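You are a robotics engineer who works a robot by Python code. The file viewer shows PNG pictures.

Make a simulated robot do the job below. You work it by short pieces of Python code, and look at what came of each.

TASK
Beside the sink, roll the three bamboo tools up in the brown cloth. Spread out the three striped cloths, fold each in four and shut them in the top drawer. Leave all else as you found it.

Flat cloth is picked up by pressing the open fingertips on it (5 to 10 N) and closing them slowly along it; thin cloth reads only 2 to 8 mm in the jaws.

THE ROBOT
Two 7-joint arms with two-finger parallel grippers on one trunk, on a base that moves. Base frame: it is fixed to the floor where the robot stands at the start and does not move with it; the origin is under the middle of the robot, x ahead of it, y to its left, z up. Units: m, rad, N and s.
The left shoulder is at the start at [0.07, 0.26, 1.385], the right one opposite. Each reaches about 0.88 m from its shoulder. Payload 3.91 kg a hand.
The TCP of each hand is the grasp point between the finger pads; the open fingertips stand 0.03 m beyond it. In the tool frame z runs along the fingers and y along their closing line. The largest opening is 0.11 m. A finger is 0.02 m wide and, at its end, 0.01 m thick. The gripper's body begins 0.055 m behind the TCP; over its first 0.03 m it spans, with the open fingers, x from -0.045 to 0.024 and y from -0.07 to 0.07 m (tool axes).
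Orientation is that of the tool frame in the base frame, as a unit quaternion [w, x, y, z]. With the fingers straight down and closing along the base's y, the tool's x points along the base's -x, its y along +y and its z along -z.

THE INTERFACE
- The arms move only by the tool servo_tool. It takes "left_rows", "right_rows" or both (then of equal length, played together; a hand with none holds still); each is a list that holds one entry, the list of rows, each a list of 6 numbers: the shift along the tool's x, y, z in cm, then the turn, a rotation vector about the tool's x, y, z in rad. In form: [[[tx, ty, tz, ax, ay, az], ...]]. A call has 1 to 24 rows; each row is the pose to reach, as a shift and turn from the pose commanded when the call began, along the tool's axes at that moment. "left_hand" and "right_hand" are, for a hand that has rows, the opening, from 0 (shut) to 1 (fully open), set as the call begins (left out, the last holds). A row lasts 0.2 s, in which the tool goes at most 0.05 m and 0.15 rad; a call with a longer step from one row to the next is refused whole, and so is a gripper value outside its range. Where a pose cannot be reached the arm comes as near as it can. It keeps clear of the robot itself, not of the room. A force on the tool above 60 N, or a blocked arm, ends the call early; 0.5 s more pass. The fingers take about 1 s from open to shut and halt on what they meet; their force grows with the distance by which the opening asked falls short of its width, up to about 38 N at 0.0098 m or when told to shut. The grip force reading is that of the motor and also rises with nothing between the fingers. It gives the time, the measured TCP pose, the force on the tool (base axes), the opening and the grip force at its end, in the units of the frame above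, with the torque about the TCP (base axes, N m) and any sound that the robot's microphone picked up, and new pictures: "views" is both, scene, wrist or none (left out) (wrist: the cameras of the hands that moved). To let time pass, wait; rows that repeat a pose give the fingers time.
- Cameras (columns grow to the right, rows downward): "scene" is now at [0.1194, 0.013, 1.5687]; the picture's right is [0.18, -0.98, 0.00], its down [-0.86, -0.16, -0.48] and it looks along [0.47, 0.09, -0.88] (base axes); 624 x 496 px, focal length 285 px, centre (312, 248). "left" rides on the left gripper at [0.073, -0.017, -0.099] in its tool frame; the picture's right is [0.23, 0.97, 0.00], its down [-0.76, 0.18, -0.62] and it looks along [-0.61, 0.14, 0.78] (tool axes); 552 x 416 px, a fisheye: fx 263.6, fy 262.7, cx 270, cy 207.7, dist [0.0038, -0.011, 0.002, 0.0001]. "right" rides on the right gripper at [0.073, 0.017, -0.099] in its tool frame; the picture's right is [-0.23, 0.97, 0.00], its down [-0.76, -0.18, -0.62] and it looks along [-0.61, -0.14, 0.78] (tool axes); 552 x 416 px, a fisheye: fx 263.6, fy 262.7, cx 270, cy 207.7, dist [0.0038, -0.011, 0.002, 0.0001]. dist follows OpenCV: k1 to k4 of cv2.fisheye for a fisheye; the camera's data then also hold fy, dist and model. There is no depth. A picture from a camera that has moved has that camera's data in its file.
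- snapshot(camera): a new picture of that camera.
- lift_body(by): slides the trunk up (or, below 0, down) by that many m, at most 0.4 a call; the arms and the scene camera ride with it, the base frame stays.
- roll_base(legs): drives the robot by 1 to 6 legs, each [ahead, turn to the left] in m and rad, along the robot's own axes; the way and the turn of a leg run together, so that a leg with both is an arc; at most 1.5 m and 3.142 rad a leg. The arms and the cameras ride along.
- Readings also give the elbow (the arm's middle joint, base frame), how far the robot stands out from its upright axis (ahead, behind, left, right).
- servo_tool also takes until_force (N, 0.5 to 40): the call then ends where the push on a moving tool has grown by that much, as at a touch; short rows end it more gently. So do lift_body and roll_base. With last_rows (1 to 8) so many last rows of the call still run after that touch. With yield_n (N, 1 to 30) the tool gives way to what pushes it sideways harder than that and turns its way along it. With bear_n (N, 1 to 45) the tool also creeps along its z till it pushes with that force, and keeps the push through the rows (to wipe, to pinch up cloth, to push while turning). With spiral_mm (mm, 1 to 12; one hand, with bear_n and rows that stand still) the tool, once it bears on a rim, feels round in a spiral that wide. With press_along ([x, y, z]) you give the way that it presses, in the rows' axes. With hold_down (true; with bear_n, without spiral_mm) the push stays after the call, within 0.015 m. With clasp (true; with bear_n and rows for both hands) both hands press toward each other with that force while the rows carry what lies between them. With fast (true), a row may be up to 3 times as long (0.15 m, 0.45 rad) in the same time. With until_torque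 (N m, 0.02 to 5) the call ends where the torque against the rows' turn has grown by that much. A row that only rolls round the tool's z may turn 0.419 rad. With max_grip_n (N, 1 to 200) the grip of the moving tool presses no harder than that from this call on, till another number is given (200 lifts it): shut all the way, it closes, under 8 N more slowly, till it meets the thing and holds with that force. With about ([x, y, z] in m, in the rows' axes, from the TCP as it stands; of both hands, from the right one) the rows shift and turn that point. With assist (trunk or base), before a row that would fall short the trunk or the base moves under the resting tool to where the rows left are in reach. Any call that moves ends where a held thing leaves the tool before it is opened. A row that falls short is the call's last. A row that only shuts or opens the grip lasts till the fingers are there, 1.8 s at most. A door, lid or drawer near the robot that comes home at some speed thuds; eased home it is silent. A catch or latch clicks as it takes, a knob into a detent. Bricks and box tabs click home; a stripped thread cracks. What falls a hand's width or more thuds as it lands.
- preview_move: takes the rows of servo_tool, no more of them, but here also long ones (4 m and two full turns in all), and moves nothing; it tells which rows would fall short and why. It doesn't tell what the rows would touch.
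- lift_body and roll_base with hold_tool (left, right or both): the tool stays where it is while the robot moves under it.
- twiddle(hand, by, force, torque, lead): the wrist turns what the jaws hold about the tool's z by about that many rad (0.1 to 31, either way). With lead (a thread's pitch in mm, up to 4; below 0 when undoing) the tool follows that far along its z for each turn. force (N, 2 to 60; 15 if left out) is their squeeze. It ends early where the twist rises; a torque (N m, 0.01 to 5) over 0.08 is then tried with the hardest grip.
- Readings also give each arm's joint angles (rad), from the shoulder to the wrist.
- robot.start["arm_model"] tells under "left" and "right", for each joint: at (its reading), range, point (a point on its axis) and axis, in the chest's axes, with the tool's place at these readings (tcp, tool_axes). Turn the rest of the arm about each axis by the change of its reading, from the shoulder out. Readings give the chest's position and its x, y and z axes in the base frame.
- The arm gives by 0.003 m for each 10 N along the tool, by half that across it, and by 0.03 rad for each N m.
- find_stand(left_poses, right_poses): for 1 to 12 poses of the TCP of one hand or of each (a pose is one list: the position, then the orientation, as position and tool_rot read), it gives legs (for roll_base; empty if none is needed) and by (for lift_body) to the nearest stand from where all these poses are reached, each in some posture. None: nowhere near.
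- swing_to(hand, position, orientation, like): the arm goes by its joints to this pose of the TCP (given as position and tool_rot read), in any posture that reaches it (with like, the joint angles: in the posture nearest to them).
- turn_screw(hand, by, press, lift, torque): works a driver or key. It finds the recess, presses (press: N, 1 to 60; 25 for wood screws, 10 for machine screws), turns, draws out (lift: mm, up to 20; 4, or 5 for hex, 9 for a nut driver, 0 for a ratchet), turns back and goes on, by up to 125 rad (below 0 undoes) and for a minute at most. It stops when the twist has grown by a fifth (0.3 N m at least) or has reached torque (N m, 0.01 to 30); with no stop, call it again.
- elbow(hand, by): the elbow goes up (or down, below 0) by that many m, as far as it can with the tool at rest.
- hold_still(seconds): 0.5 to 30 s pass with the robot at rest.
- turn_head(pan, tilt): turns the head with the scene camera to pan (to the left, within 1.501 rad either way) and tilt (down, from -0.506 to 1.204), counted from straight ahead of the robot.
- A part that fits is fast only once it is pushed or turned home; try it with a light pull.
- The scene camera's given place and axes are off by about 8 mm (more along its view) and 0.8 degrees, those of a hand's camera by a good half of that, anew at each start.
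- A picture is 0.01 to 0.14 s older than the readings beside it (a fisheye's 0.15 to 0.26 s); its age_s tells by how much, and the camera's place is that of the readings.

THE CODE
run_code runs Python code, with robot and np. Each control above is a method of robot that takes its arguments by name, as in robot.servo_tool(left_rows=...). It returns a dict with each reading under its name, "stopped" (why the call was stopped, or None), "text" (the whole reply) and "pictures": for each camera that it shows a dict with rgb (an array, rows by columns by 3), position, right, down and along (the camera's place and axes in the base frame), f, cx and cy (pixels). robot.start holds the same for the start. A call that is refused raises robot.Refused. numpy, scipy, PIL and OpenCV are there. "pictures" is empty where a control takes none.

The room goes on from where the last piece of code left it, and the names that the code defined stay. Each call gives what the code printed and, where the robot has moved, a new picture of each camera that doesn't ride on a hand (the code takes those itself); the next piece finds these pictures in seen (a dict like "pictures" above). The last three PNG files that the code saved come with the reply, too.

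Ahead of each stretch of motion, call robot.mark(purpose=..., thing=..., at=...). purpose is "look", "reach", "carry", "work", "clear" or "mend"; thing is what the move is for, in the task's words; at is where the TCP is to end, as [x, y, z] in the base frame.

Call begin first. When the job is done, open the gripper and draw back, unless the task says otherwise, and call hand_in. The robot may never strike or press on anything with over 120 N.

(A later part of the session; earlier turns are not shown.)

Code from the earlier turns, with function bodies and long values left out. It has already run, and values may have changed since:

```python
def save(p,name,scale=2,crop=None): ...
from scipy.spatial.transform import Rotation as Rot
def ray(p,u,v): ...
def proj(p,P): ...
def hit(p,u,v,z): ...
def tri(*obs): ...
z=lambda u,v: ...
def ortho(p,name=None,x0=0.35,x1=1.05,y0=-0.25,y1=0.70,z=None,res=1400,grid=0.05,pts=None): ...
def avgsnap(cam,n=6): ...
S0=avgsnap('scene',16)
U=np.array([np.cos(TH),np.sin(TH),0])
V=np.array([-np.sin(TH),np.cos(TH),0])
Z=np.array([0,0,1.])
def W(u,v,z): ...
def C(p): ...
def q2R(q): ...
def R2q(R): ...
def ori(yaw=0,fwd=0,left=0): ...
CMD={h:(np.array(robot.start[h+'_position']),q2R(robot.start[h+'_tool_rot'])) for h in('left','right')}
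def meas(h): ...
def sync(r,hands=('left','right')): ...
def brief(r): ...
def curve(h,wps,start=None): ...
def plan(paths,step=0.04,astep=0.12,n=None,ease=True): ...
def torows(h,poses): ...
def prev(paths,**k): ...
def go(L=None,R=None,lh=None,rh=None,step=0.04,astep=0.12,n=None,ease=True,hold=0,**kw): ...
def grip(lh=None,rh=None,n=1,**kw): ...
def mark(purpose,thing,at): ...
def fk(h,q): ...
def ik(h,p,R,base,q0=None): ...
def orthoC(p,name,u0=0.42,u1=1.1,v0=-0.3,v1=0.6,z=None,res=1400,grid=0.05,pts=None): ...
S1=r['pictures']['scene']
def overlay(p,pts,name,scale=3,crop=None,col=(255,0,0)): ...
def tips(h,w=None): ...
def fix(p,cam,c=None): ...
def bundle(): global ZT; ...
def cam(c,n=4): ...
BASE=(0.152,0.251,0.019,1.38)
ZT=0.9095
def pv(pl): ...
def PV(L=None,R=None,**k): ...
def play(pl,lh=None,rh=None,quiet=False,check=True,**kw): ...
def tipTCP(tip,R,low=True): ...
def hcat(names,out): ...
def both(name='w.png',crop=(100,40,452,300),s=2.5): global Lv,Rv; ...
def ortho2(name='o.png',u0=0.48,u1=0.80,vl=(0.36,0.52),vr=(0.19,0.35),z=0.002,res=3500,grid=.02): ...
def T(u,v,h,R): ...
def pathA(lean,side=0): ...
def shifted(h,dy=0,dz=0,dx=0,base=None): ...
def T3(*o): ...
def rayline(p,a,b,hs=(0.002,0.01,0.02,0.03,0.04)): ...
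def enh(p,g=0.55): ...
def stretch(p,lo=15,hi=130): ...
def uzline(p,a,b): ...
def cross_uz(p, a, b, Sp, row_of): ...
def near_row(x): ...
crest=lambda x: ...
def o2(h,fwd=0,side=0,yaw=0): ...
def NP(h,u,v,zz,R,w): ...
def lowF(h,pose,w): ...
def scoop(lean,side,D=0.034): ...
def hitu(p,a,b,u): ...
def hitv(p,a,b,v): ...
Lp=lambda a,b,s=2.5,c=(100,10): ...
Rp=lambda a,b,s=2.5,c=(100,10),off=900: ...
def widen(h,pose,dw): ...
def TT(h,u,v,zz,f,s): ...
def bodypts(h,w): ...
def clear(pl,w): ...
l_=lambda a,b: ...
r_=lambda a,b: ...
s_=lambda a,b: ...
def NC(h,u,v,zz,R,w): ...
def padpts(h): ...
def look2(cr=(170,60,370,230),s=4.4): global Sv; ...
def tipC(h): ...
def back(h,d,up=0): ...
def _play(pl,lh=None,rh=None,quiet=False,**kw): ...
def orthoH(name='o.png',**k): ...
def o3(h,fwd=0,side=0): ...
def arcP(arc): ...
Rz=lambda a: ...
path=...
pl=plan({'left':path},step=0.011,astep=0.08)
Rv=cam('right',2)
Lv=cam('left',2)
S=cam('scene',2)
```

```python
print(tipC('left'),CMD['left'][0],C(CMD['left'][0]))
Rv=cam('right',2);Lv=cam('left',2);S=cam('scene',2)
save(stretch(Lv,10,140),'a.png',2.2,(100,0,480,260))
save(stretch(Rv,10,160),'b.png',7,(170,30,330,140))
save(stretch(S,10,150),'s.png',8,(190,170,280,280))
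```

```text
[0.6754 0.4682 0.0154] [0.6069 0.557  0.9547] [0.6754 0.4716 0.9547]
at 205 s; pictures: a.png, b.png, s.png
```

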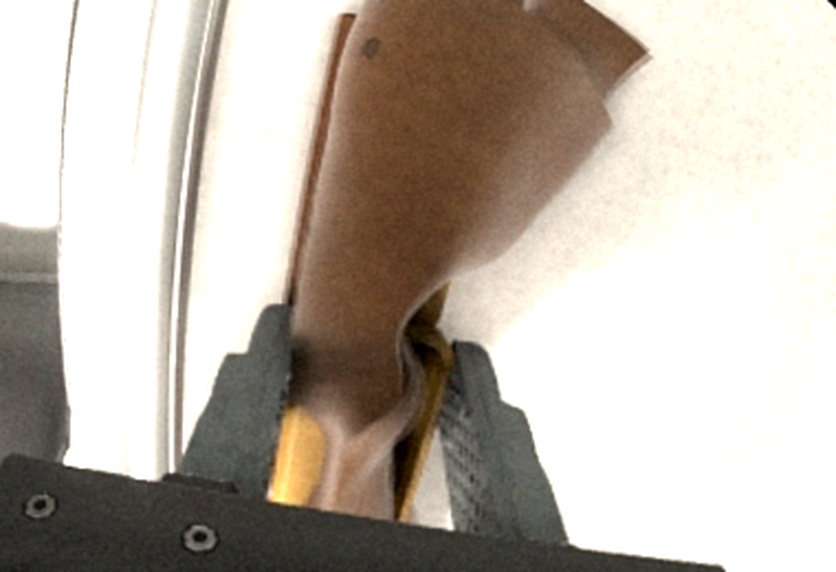

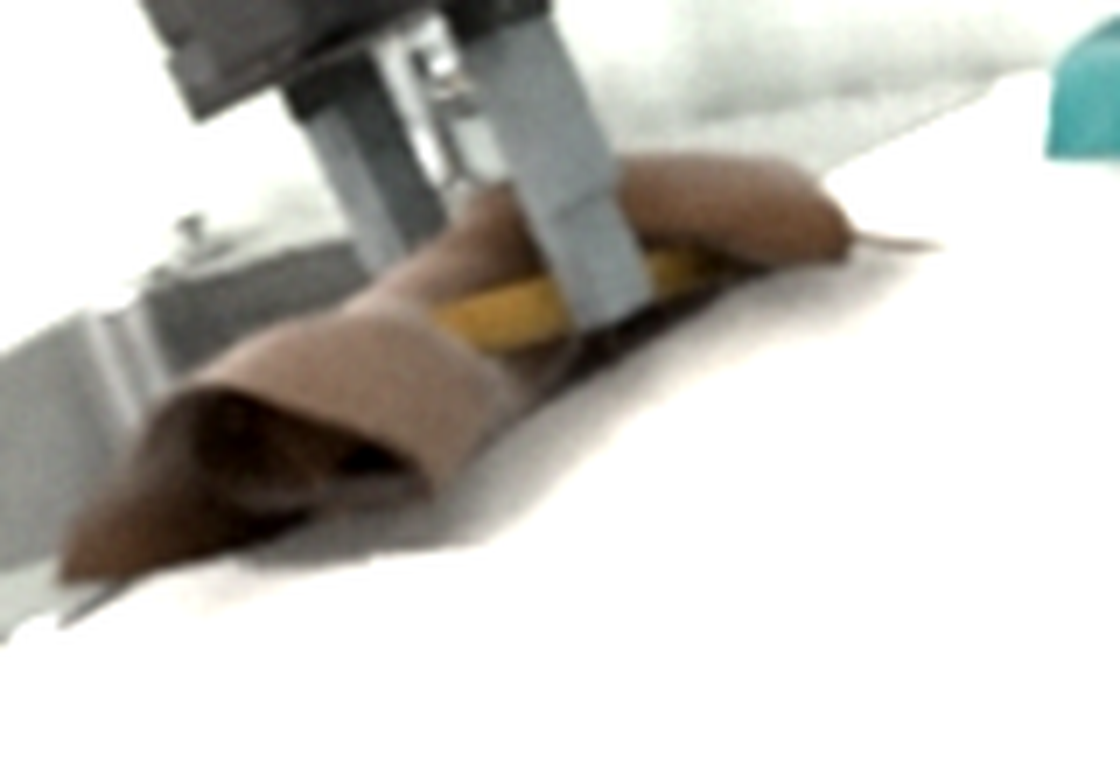

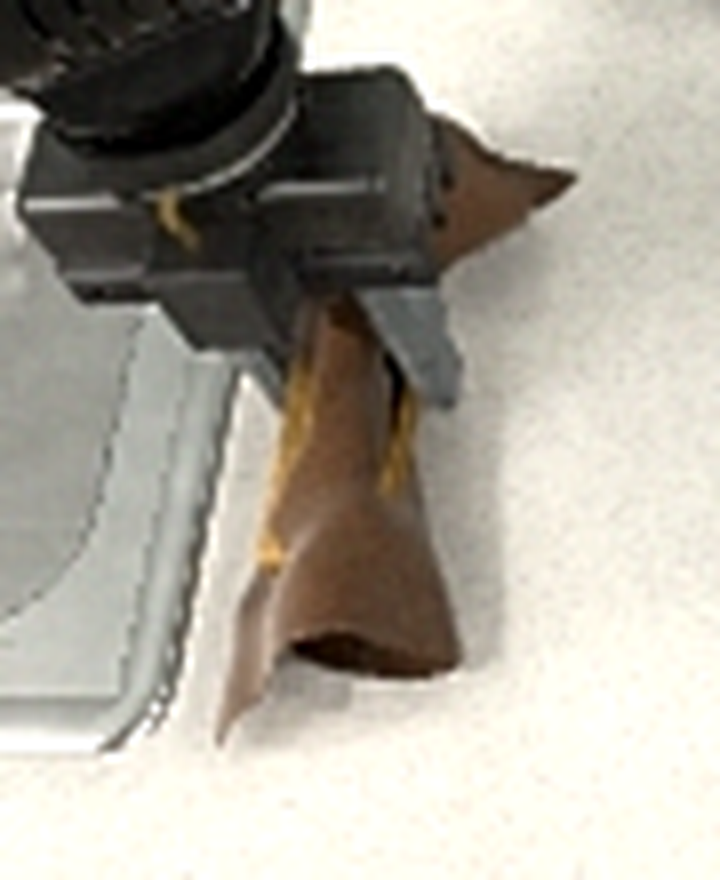

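```python
r=go(L=[T(0.675,0.470,0.008,ori(-180,0,-3))],n=2,until_force=8)
mark('clear','brown cloth roll',W(0.675,0.47,ZT+0.09))
r=grip(lh=0.072,n=2,check=False)
Rv=cam('right',2);Lv=cam('left',2);S=cam('scene',2)
save(stretch(Lv,10,140),'a.png',2.2,(100,0,480,260))
save(stretch(Rv,10,160),'b.png',7,(170,30,330,140))
save(stretch(S,10,150),'s.png',8,(190,170,280,280))
```

```text
t=210.1 stop=stopped in row 2 (left hand): the force on the tool changed by as much as was asked; the commanded pose now lies on the row's line, as far along as the tool got
  l uvz=[0.6754 0.4705 0.9549] F=[0.  1.8 8.6] w=0.0399 g=11.0 q=[ 1.54  0.42 -2.18  1.57 -0.87  0.01 -0.45]
  r uvz=[0.4089 0.2295 0.9429] F=[ 0.8 -0.  -0.1] w=0.0251 g=0.2 q=[ 0.08  0.44 -1.83  1.86  1.22  0.02 -2.96]
  left joints allow a turn about the tool's z of: [2.618, -3.665]
  stopped in row 2 (left hand): the force on the tool changed by as much as was asked; the commanded pose now lies on the row's line, as far along as the tool got
t=211.2 stop=None
  l uvz=[0.6755 0.4708 0.9541] F=[0.1 0.1 0.1] w=0.0714 g=0.0 q=[ 1.54  0.41 -2.18  1.56 -0.88  0.02 -0.45]
  r uvz=[0.4091 0.2288 0.943 ] F=[0.6 0.1 0.1] w=0.0251 g=0.0 q=[ 0.08  0.44 -1.83  1.86  1.22  0.02 -2.96]
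  left joints allow a turn about the tool's z of: [2.618, -3.665]
at 211 s; pictures: scene, a.png, b.png, s.png
```

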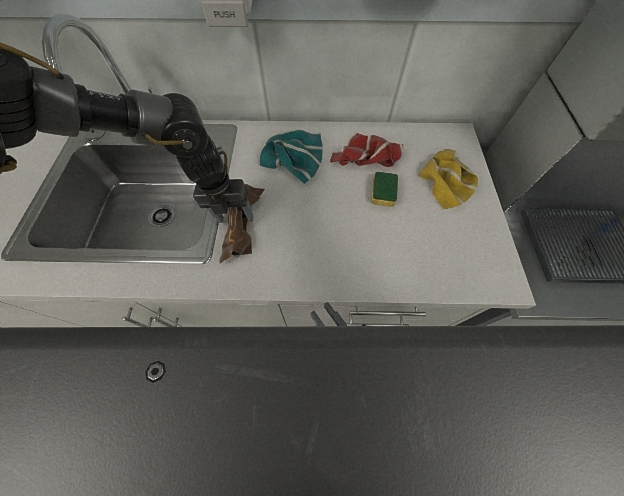

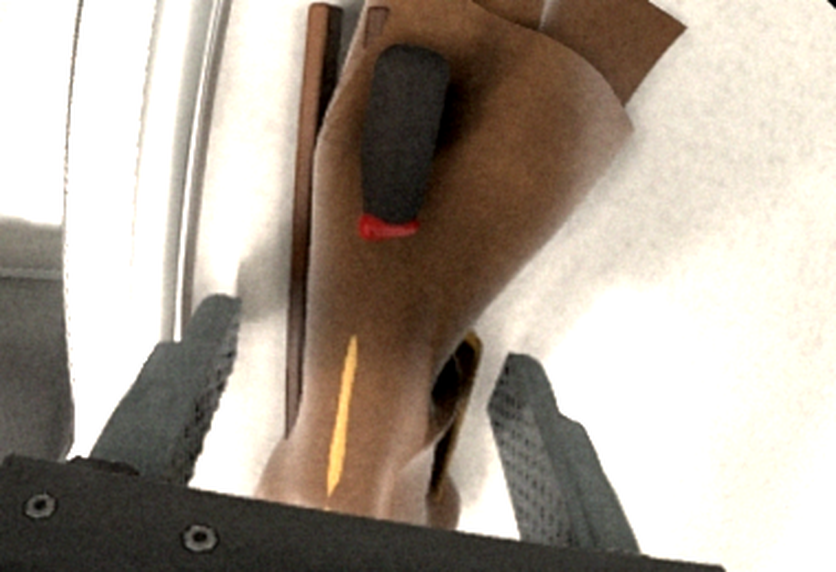

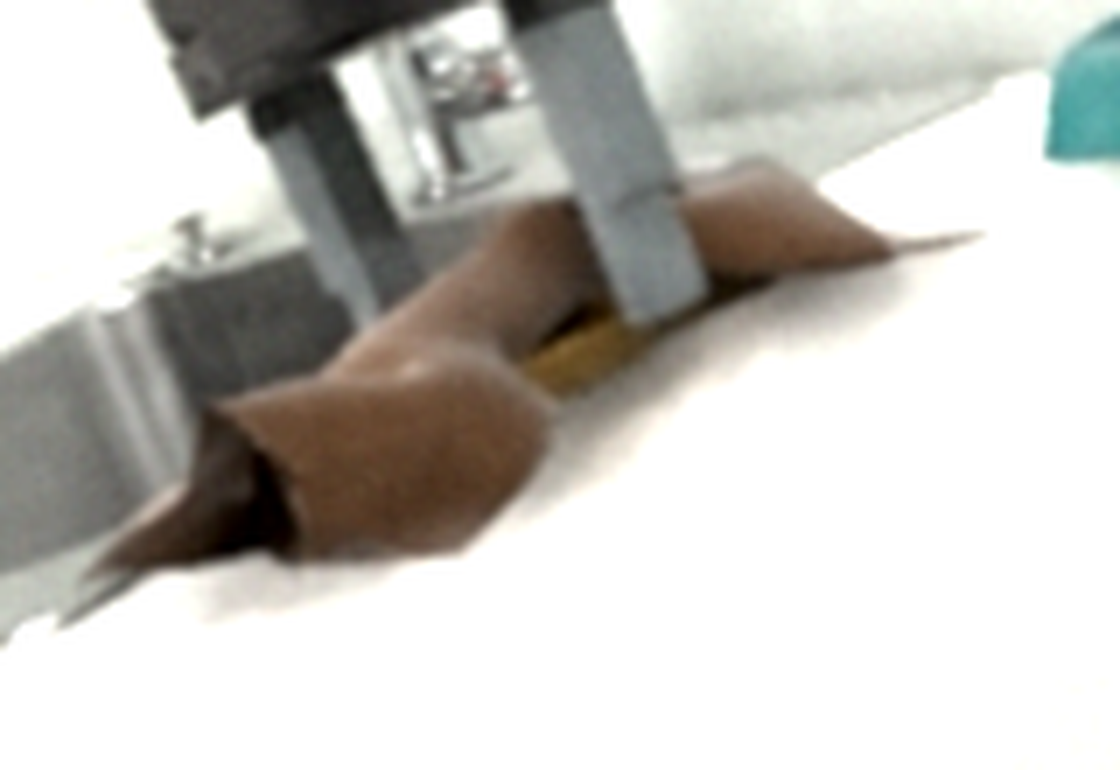

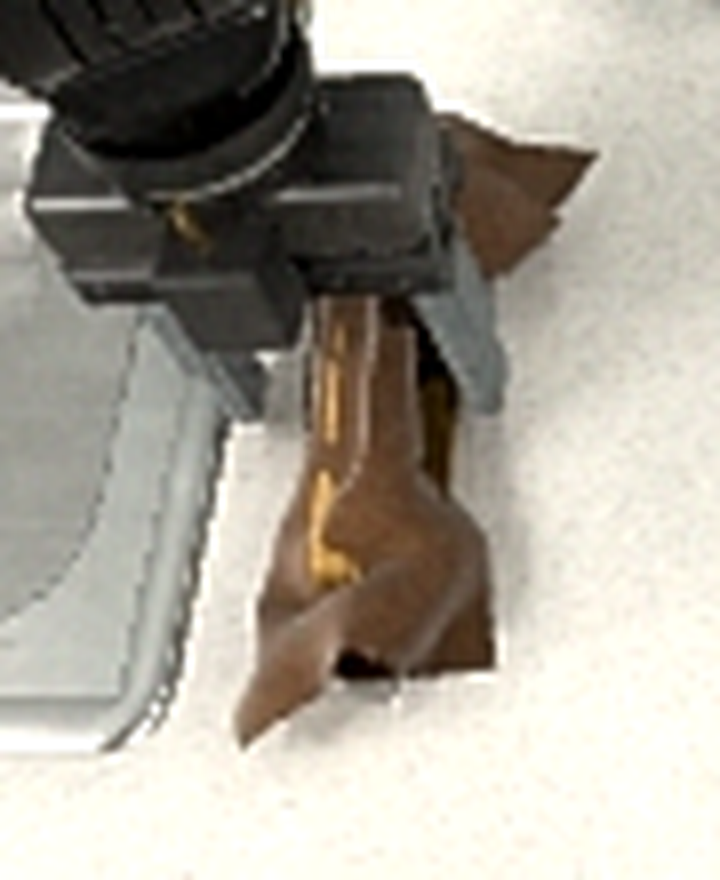

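```python
mark('clear','brown cloth roll',W(0.66,0.47,ZT+0.13))
r=go(L=[T(0.675,0.470,0.05,ori(-180,0,0)),T(0.69,0.47,0.10,ori(-180,0,0))])
Rv=cam('right',2);Lv=cam('left',2);S=cam('scene',2)
save(stretch(Lv,10,140),'a.png',3,(130,0,450,280))
save(stretch(Rv,10,160),'b.png',7,(170,30,330,140))
save(stretch(S,10,150),'s.png',8,(190,170,280,280))
```

```text
t=212.5 stop=None
  l uvz=[0.691  0.4692 1.0393] F=[0.3 0.1 0. ] w=0.0714 g=0.2 q=[ 1.71  0.38 -2.13  1.62 -1.06  0.11 -0.36]
  r uvz=[0.4092 0.2284 0.9429] F=[ 0.5  0.1 -0.1] w=0.0251 g=0.0 q=[ 0.08  0.44 -1.83  1.86  1.22  0.02 -2.96]
  left joints allow a turn about the tool's z of: [2.793, -3.491]
at 212 s; pictures: scene, a.png, b.png, s.png
```

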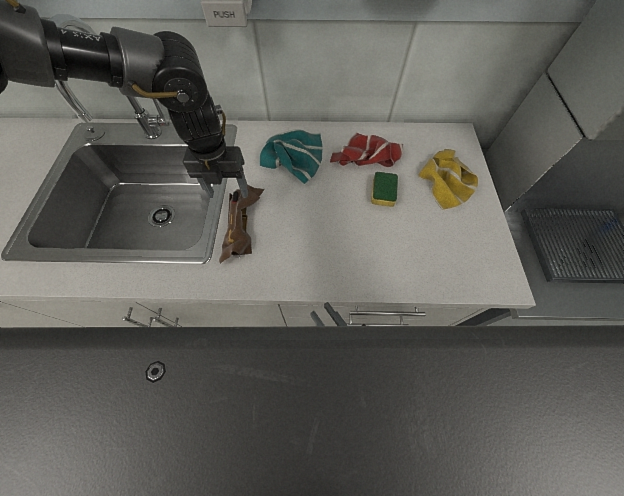

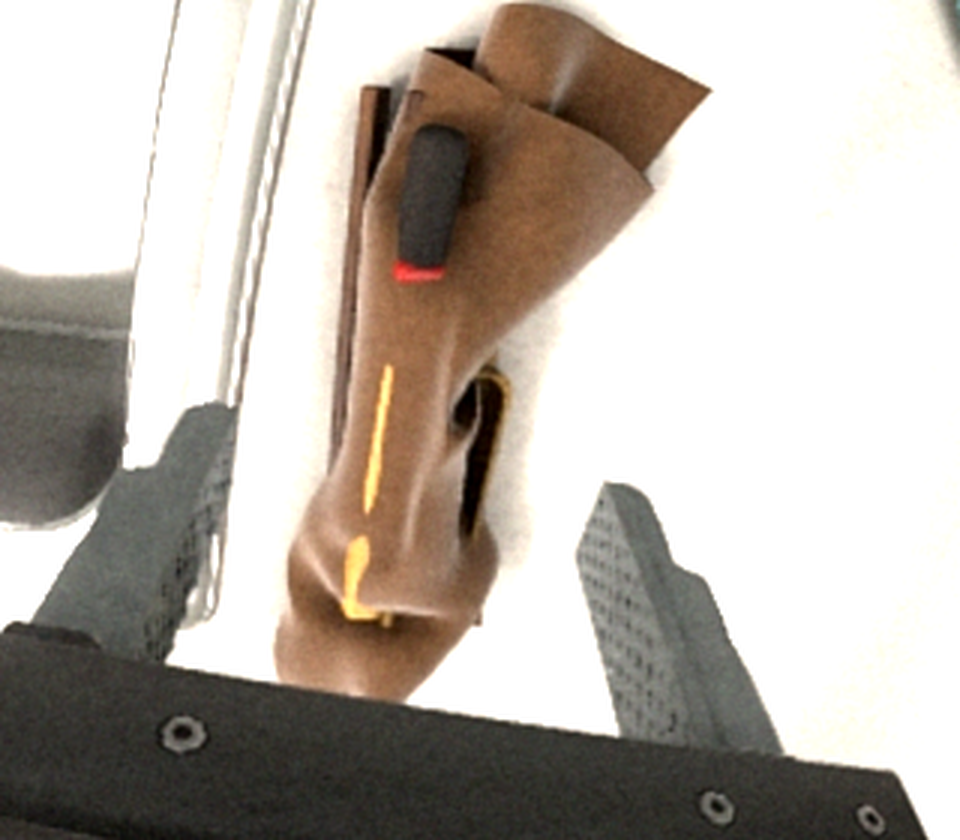

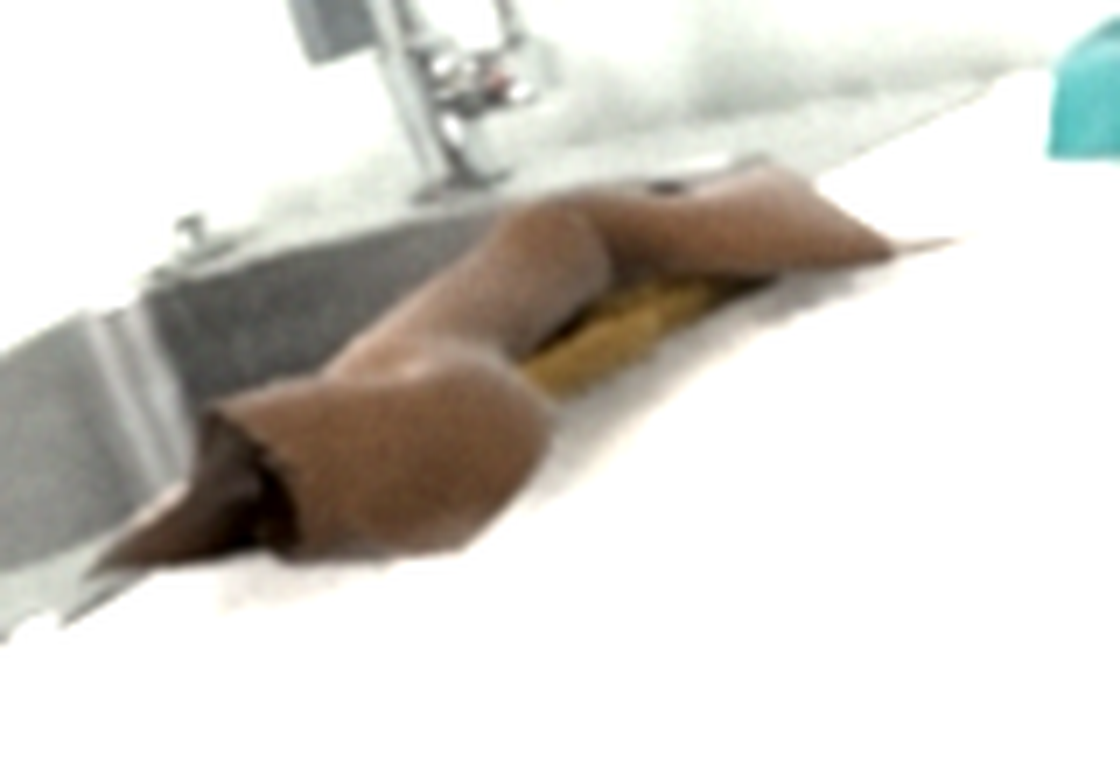

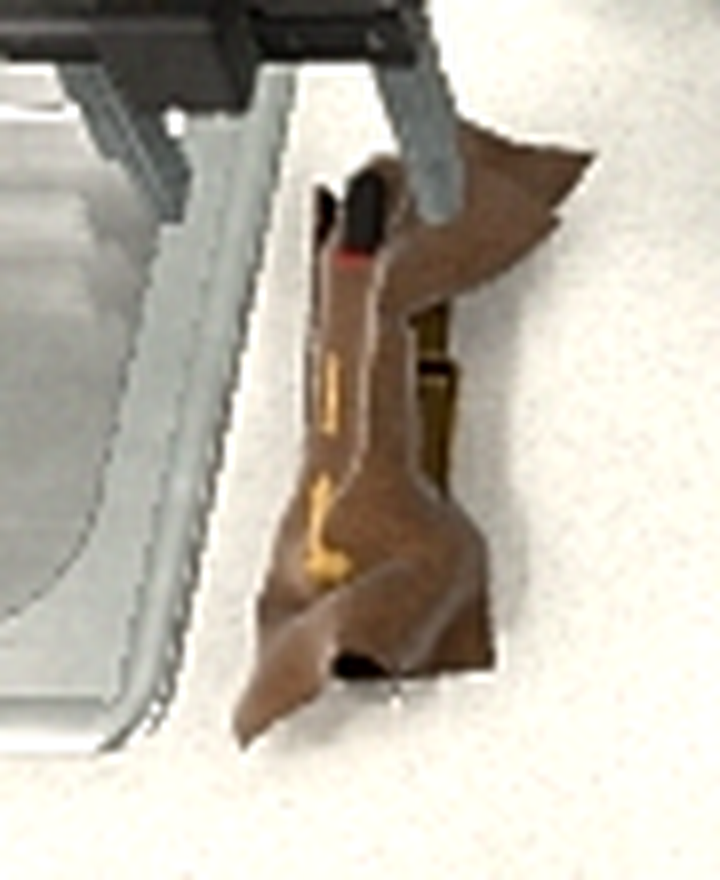

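```python
import os,time,glob
print(sorted([(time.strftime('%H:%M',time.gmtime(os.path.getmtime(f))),f) for f in glob.glob('*.png')]))
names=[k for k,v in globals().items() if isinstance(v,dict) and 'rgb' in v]
print(names)
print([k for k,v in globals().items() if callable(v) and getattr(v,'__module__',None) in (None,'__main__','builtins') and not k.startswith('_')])
p0=robot.start['pictures']['scene']
save(stretch(p0,10,170),'s.png',5,(230,120,480,310))
```

```text
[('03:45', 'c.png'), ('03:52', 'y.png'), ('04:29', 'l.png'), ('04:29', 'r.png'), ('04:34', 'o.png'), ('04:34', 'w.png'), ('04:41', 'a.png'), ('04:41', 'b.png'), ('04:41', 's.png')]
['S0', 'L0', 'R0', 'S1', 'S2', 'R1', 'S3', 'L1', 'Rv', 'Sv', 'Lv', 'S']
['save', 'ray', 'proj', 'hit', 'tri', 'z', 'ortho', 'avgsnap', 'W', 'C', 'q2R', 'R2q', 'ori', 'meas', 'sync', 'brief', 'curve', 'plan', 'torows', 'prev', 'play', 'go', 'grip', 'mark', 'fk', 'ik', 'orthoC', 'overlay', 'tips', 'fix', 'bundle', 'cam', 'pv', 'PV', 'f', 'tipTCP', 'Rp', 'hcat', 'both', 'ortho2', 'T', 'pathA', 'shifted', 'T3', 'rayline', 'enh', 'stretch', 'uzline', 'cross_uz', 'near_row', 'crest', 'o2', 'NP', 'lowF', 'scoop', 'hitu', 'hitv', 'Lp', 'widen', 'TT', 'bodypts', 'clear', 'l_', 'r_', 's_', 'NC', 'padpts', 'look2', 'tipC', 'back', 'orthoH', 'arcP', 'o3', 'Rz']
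at 212 s; pictures: s.png
```

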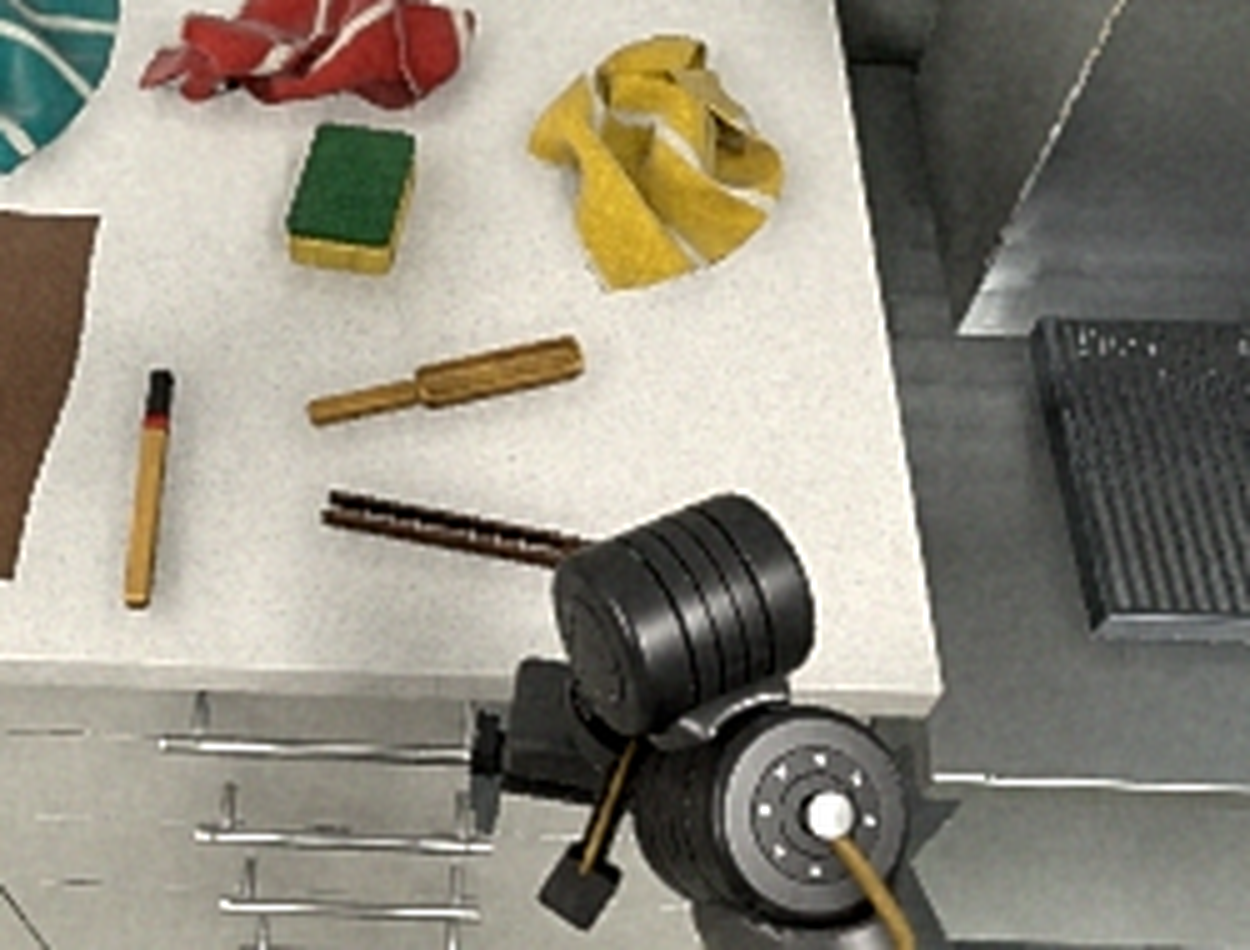

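```python
orthoC(S1 if 'S1' in globals() else S0,'o1.png',0.44,0.86,-0.25,0.55,res=1600)
Lv=cam('left',6);S=cam('scene',6)
orthoC(stretch(Lv,10,150),'a.png',0.53,0.83,0.38,0.54,z=ZT+0.012,res=3600,grid=0.02) if isinstance(stretch(Lv,10,150),dict) else orthoC({**Lv,'rgb':stretch(Lv,10,150)},'a.png',0.53,0.83,0.38,0.54,z=ZT+0.012,res=3600,grid=0.02)
sS=stretch(S,10,150); sS=sS if isinstance(sS,dict) else {**S,'rgb':sS}
orthoC(sS,'b.png',0.53,0.83,0.38,0.54,z=ZT+0.012,res=3600,grid=0.02)
hcat(['a.png','b.png'],'w.png')
os.remove('a.png');os.remove('b.png')
```

```text
Traceback (most recent call last):
  File "code98", line 7, in <module>
    os.remove('a.png');os.remove('b.png')
    ~~~~~~~~~^^^^^^^^^
FileNotFoundError: [Errno 2] No such file or directory: 'a.png'
at 212 s; pictures: o1.png, w.png
```

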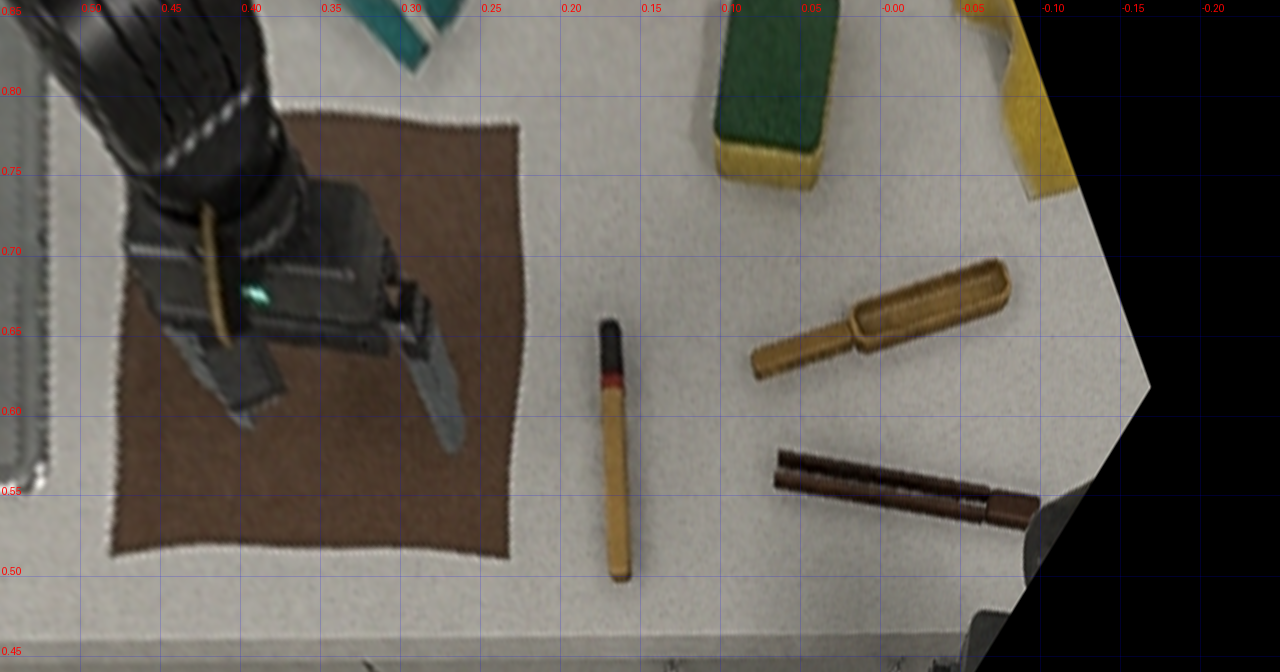

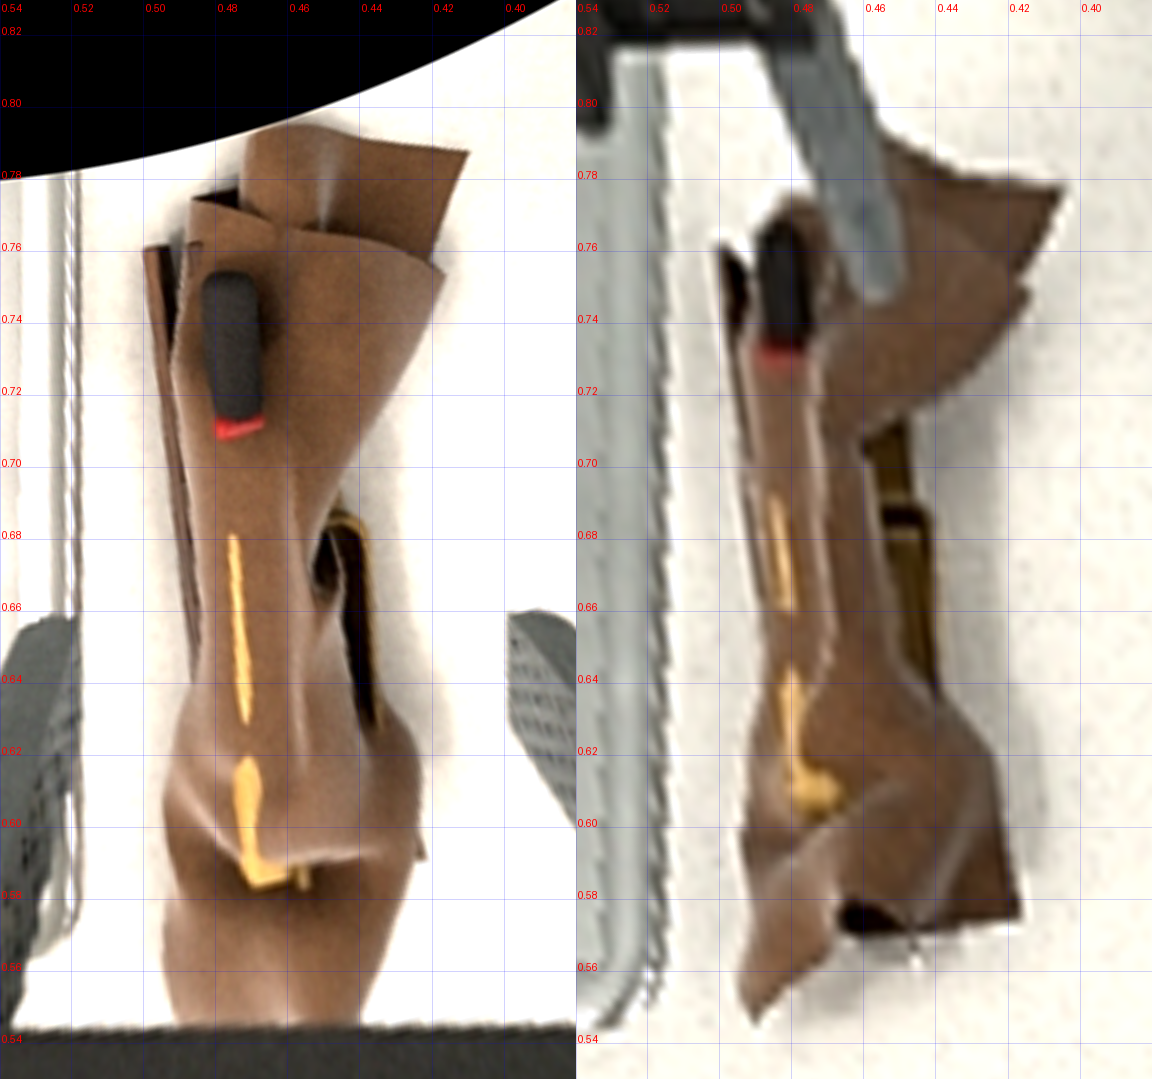

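```python
Rv=cam('right',10);S=cam('scene',10)
print('tail corner',T3((Rv,182.1,112.1),(S,220.4,263.1)))
print('corner A',T3((Rv,307,64.3),(S,264.4,189.4),(Lv,366.7,30.7)))
print('near fold',T3((Rv,170+300/7,30+555/7),(S,190+495/8,170+668/8)))
print('brush tip',T3((Lv,130+443/3,128/3),(S,190+368/8,170+172/8)))
print('ferrule',T3((Lv,130+420/3,270/3),(S,190+358/8,170+258/8)))
print('brush end',T3((Lv,130+362/3,615/3),(S,190+325/8,170+582/8)))
save(stretch(Rv,5,110),'b.png',11,(172,62,272,132))
save(stretch(S,10,110),'s.png',16,(212,222,262,270))
```

```text
tail corner (array([0.5445, 0.4883, 0.0182]), [0.0001, 0.0001])
corner A (array([0.7859, 0.4089, 0.0011]), [0.005, 0.002, 0.0034])
near fold (array([0.5602, 0.4204, 0.0187]), [0.0126, 0.0126])
brush tip (array([0.7548, 0.4776, 0.029 ]), [0.0, 0.0])
ferrule (array([0.7169, 0.4747, 0.0317]), [0.0002, 0.0002])
brush end (array([0.5972, 0.4677, 0.0263]), [0.0014, 0.0014])
at 212 s; pictures: b.png, s.png
```

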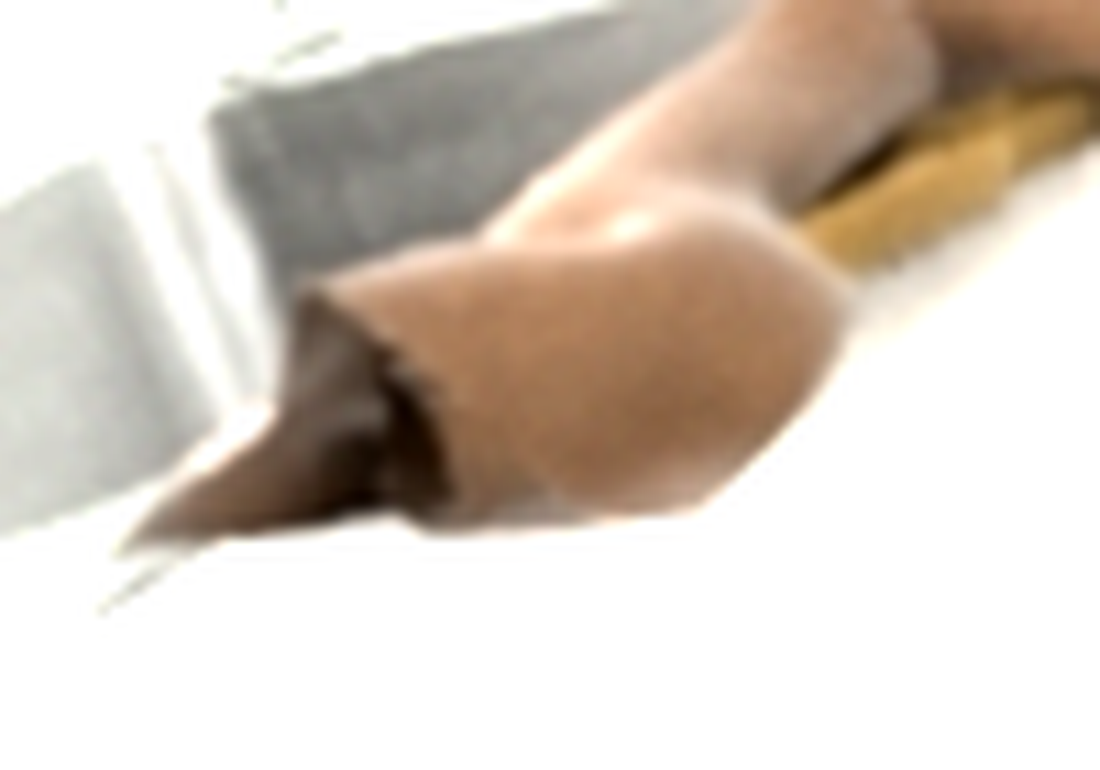

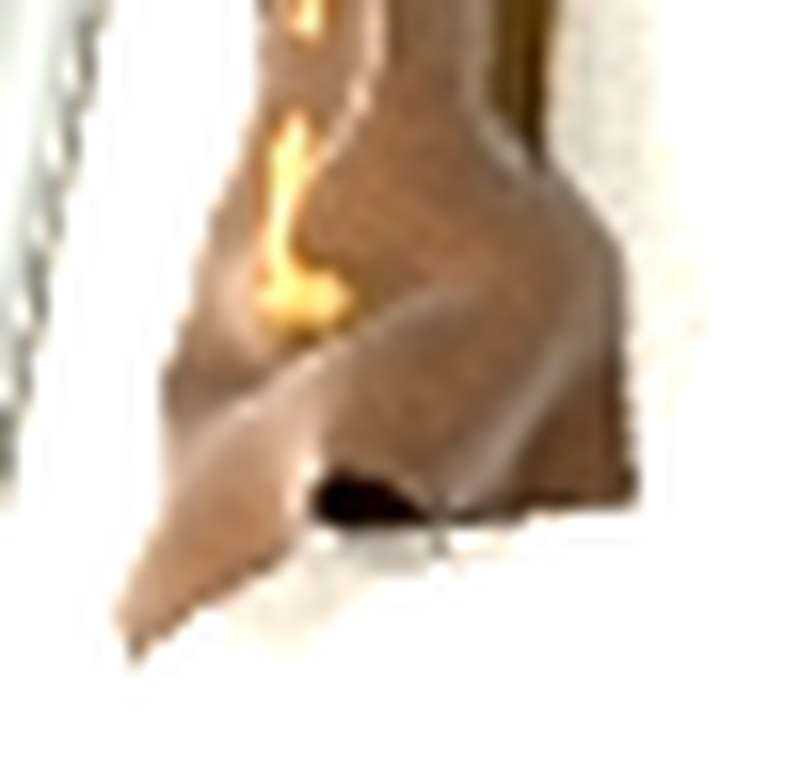

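```python
def OF(f,xh):
    f=np.array(f,float);f/=np.linalg.norm(f); x=np.array(xh,float); x-=x@f*f; x/=np.linalg.norm(x)
    M=np.c_[U,V,Z]
    return Rot.from_matrix(M@np.c_[x,np.cross(f,x),f])
def AX(R):
    M=np.c_[U,V,Z].T@R.as_matrix(); return M.T.round(2)
def OA(az,el,roll=0):
    """fingers point to azimuth az (deg from +u to +v), el deg below horizontal; roll 0: camera on top, closing level"""
    a,e=np.radians([az,el]); f=[np.cos(e)*np.cos(a),np.cos(e)*np.sin(a),-np.sin(e)]
    x=[np.sin(e)*np.cos(a),np.sin(e)*np.sin(a),np.cos(e)]
    return OF(f,x)*Rz(roll)
print(AX(CMD['right'][1]))
for az,el in [(30,35),(40,35),(25,40),(45,30)]:
    Q=OA(az,el)
    f=AX(Q)[2]
    g=np.array([0.560,0.484,0.016])
    path=[T(0.45,0.30,0.045,OA(38,20)),T(*(g-0.07*f),Q),T(*g,Q)]
    pl=plan({'right':path})
    print(az,el,len(pl['right']),pv(pl)['text'][:400],clear(pl,0.03))
    print(ik('right',path[-1][0],Q,BASE,meas('right')[2] if len(meas('right'))>2 else None))
```

```text
[[ 0.07 -0.    1.  ]
 [ 0.57 -0.82 -0.04]
 [ 0.82  0.57 -0.06]]
30 35 10 right hand would fall short: row 2, 3, 4, 5, 6, 7, 8, 9, 10 (row 2: joint 5, 7 at its end (1 is at the shoulder); short by 0.012 m and 0.052 rad; another posture of the arm reaches the last pose; with assist the robot looks for a place from which the rows are in reach) {'right': (0.0078, 0.0279)}
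(array([ 0.34, -0.24, -1.56,  1.4 ,  0.96, -0.93, -2.98]), 0.0, 0.0)
40 35 10 right hand would fall short: row 2, 3, 4, 5, 6, 7, 8 (row 2: joint 5, 7 at its end (1 is at the shoulder); short by 0.012 m and 0.052 rad; another posture of the arm reaches the last pose; with assist the robot looks for a place from which the rows are in reach) {'right': (0.0078, 0.0279)}
(array([ 0.31, -0.15, -1.42,  1.52,  0.63, -0.9 , -2.96]), 0.0, 0.0)
25 40 10 right hand would fall short: row 2, 3, 4, 5, 6, 7, 8, 9, 10 (row 2: joint 5, 7 at its end (1 is at the shoulder); short by 0.012 m and 0.07 rad; another posture of the arm reaches the last pose; with assist the robot looks for a place from which the rows are in reach) {'right': (0.0083, 0.0362)}
(array([ 0.37, -0.31, -1.59,  1.34,  1.06, -1.07, -2.98]), 0.0, 0.0)
45 30 10 right hand would fall short: row 2, 3, 4, 5, 6 (row 2: joint 5, 7 at its end (1 is at the shoulder); short by 0.012 m and 0.052 rad; another posture of the arm reaches the last pose; with assist the robot looks for a place from which the rows are in reach) {'right': (0.0073, 0.0195)}
(array([ 0.36, -0.07, -1.47,  1.54,  0.52, -0.79, -2.84]), 0.0, 0.0)
at 212 s; pictures: scene
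```

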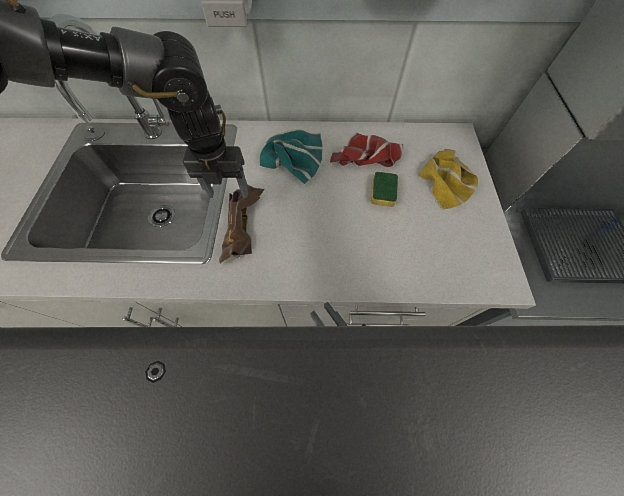

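```python
def ok(pl):
    t=pv(pl)['text']; return 'OK' if 'every row is in reach' in t else t[:230]
for az,el,ro in [(35,38,20),(35,38,-20),(45,35,20),(45,35,-20),(45,35,10)]:
    Q=OA(az,el,ro)
    f=AX(Q)[2]
    g=np.array([0.560,0.484,0.018])
    for mid in [OA(48,15,ro*0.7)]:
        path=[T(0.46,0.32,0.045,mid),T(*(g-0.06*f),Q),T(*g,Q)]
        pl=plan({'right':path})
        print(az,el,ro,AX(Q)[1],len(pl['right']),ok(pl),clear(pl,0.03),ik('right',path[-1][0],Q,BASE)[0])
print(pv(pl))
```

```text
35 38 20 [ 0.37 -0.89 -0.27] 10 right hand would fall short: row 8 (row 8: the arm would meet the robot's body; short by 0.023 m and 0.07 rad; another posture of the arm reaches the last pose; with assist the robot looks for a place from which the rows are in re {'right': (0.0047, 0.0181)} [ 0.21 -0.25 -1.33  1.48  0.79 -0.9  -2.84]
35 38 -20 [ 0.71 -0.65  0.27] 11 right hand would fall short: row 2, 3, 4, 5, 6, 7, 8, 9, 10 (row 2: joint 5, 7 at its end (1 is at the shoulder); short by 0.003 m and 0.017 rad; another posture of the arm reaches the last pose; with assist the robot looks for a  {'right': (0.0047, 0.0236)} [ 0.53 -0.17 -1.69  1.49  0.71 -1.11 -2.98]
45 35 20 [ 0.53 -0.8  -0.28] 10 OK {'right': (0.0042, 0.0125)} [ 0.25 -0.13 -1.29  1.56  0.45 -0.87 -2.66]
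45 35 -20 [ 0.8  -0.53  0.28] 10 right hand would fall short: row 2, 3, 4, 5, 6, 7, 8 (row 2: joint 5, 7 at its end (1 is at the shoulder); short by 0.006 m and 0.035 rad; another posture of the arm reaches the last pose; with assist the robot looks for a place f {'right': (0.0042, 0.0158)} [ 0.49 -0.07 -1.57  1.56  0.45 -0.95 -2.98]
45 35 10 [ 0.63 -0.77 -0.14] 9 OK {'right': (0.0071, 0.0205)} [ 0.29 -0.11 -1.34  1.56  0.45 -0.88 -2.77]
{'stopped': None, 'text': 'every row is in reach', 'every row is in reach': '', 'pictures': {}}
at 212 s; pictures: scene
```

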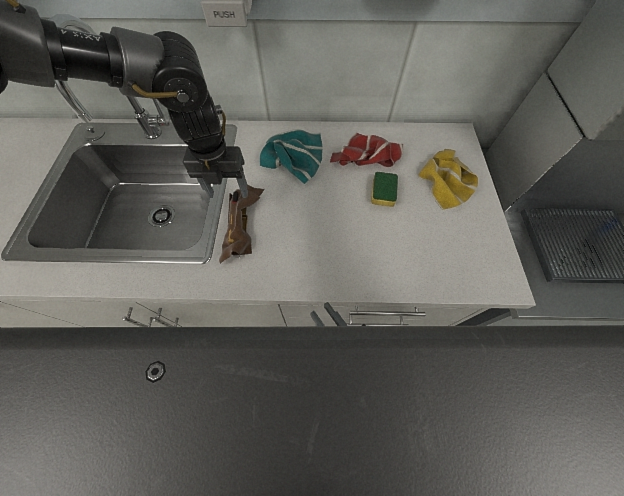

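```python
Q=OA(45,35,15);f=AX(Q)[2]
g=np.array([0.558,0.484,0.018])
mark('mend','brown cloth',T(*g,Q)[0])
r=go(R=[T(0.46,0.32,0.045,OA(48,15,10)),T(*(g-0.06*f),Q)],rh=0.03)
Rv=cam('right',6);S=cam('scene',4)
save(stretch(Rv,5,130),'b.png',4,(150,30,410,240))
save(stretch(S,10,150),'s.png',8,(190,170,300,300))
```

```text
t=214.5 stop=None
  l uvz=[0.6907 0.4693 1.0389] F=[ 0.1 -0.1  0. ] w=0.0714 g=0.0 q=[ 1.71  0.38 -2.13  1.62 -1.06  0.11 -0.36]
  r uvz=[0.5061 0.4312 0.9791] F=[ 0.8  0.5 -0.3] w=0.0300 g=0.0 q=[ 0.39 -0.01 -1.57  1.8   0.73 -1.06 -2.7 ]
  right joints allow a turn about the tool's z of: [1.047, -2.793]
at 215 s; pictures: scene, b.png, s.png
```

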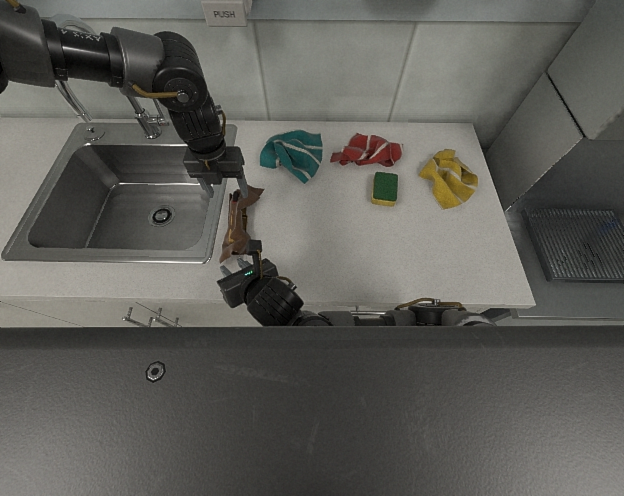

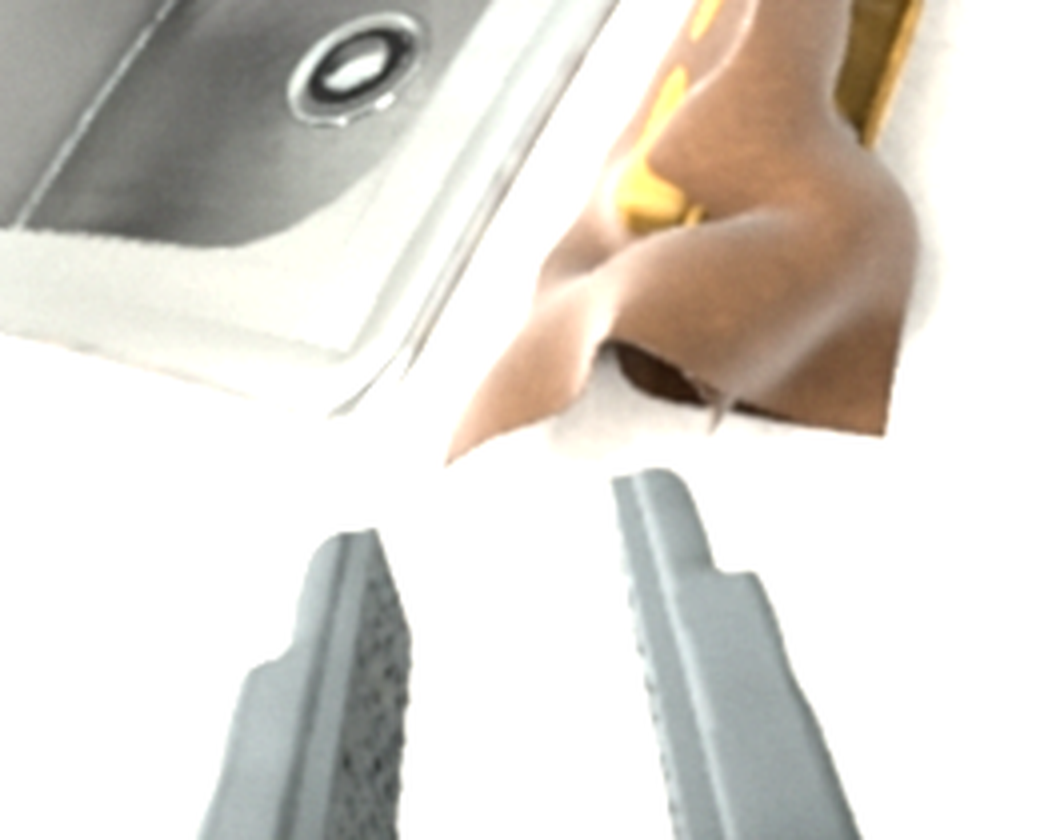

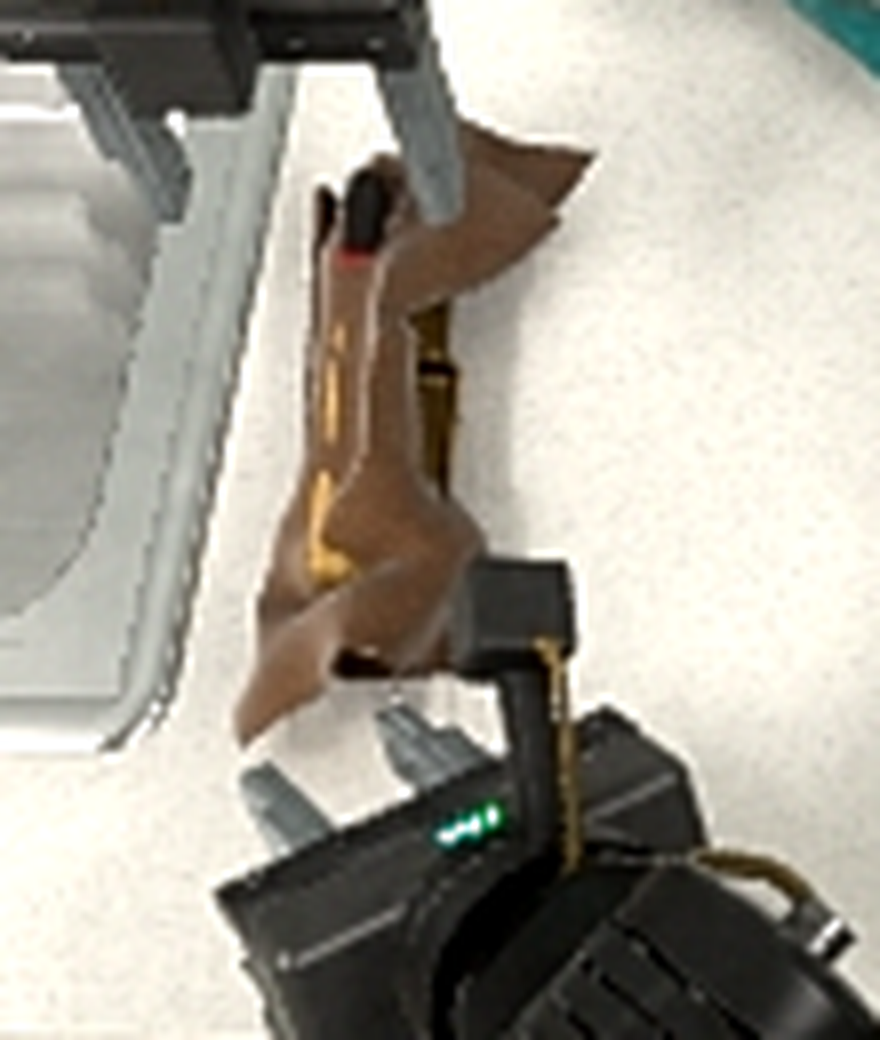

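```python
def px(x,y,s,c): return (c[0]+x/s,c[1]+y/s)
cR=(150,30);cS=(190,170)
for n,a,b in [('corner',(448,463),(243,745)),('n1',(565,410),(322,692)),('arch',(610,338),(345,648)),('poke',(714,432),(395,703)),('fold',(884,434),(495,668))]:
    print(n,T3((Rv,*px(*a,4,cR)),(S,*px(*b,8,cS))))
def padsAt(pose,w):
    p,R=pose
    return [p+R.apply([x,s*(w/2+t),zz]) for s in(1,-1) for x in(.01,-.01) for t,zz in((0,.03),(.009,.03),(0,.01))]
for q in padsAt(T(*g,Q),0.03): print((C(q)-[0,0,ZT]).round(3))
```

```text
corner (array([0.5432, 0.4878, 0.0181]), [0.0011, 0.0011])
n1 (array([0.5533, 0.4609, 0.035 ]), [0.0012, 0.0012])
arch (array([0.5629, 0.4532, 0.0456]), [0.0012, 0.0012])
poke (array([ 0.5742,  0.4536, -0.0128]), [0.0006, 0.0006])
fold (array([0.5694, 0.4135, 0.023 ]), [0.0001, 0.0001])
[0.572 0.474 0.023]
[0.578 0.467 0.021]
[0.561 0.463 0.034]
[0.561 0.47  0.007]
[0.566 0.463 0.005]
[0.549 0.458 0.018]
[0.555 0.498 0.029]
[0.55  0.505 0.031]
[0.544 0.486 0.041]
[0.544 0.494 0.013]
[0.538 0.501 0.015]
[0.532 0.482 0.025]
at 215 s; pictures: none, as the robot has not moved
```

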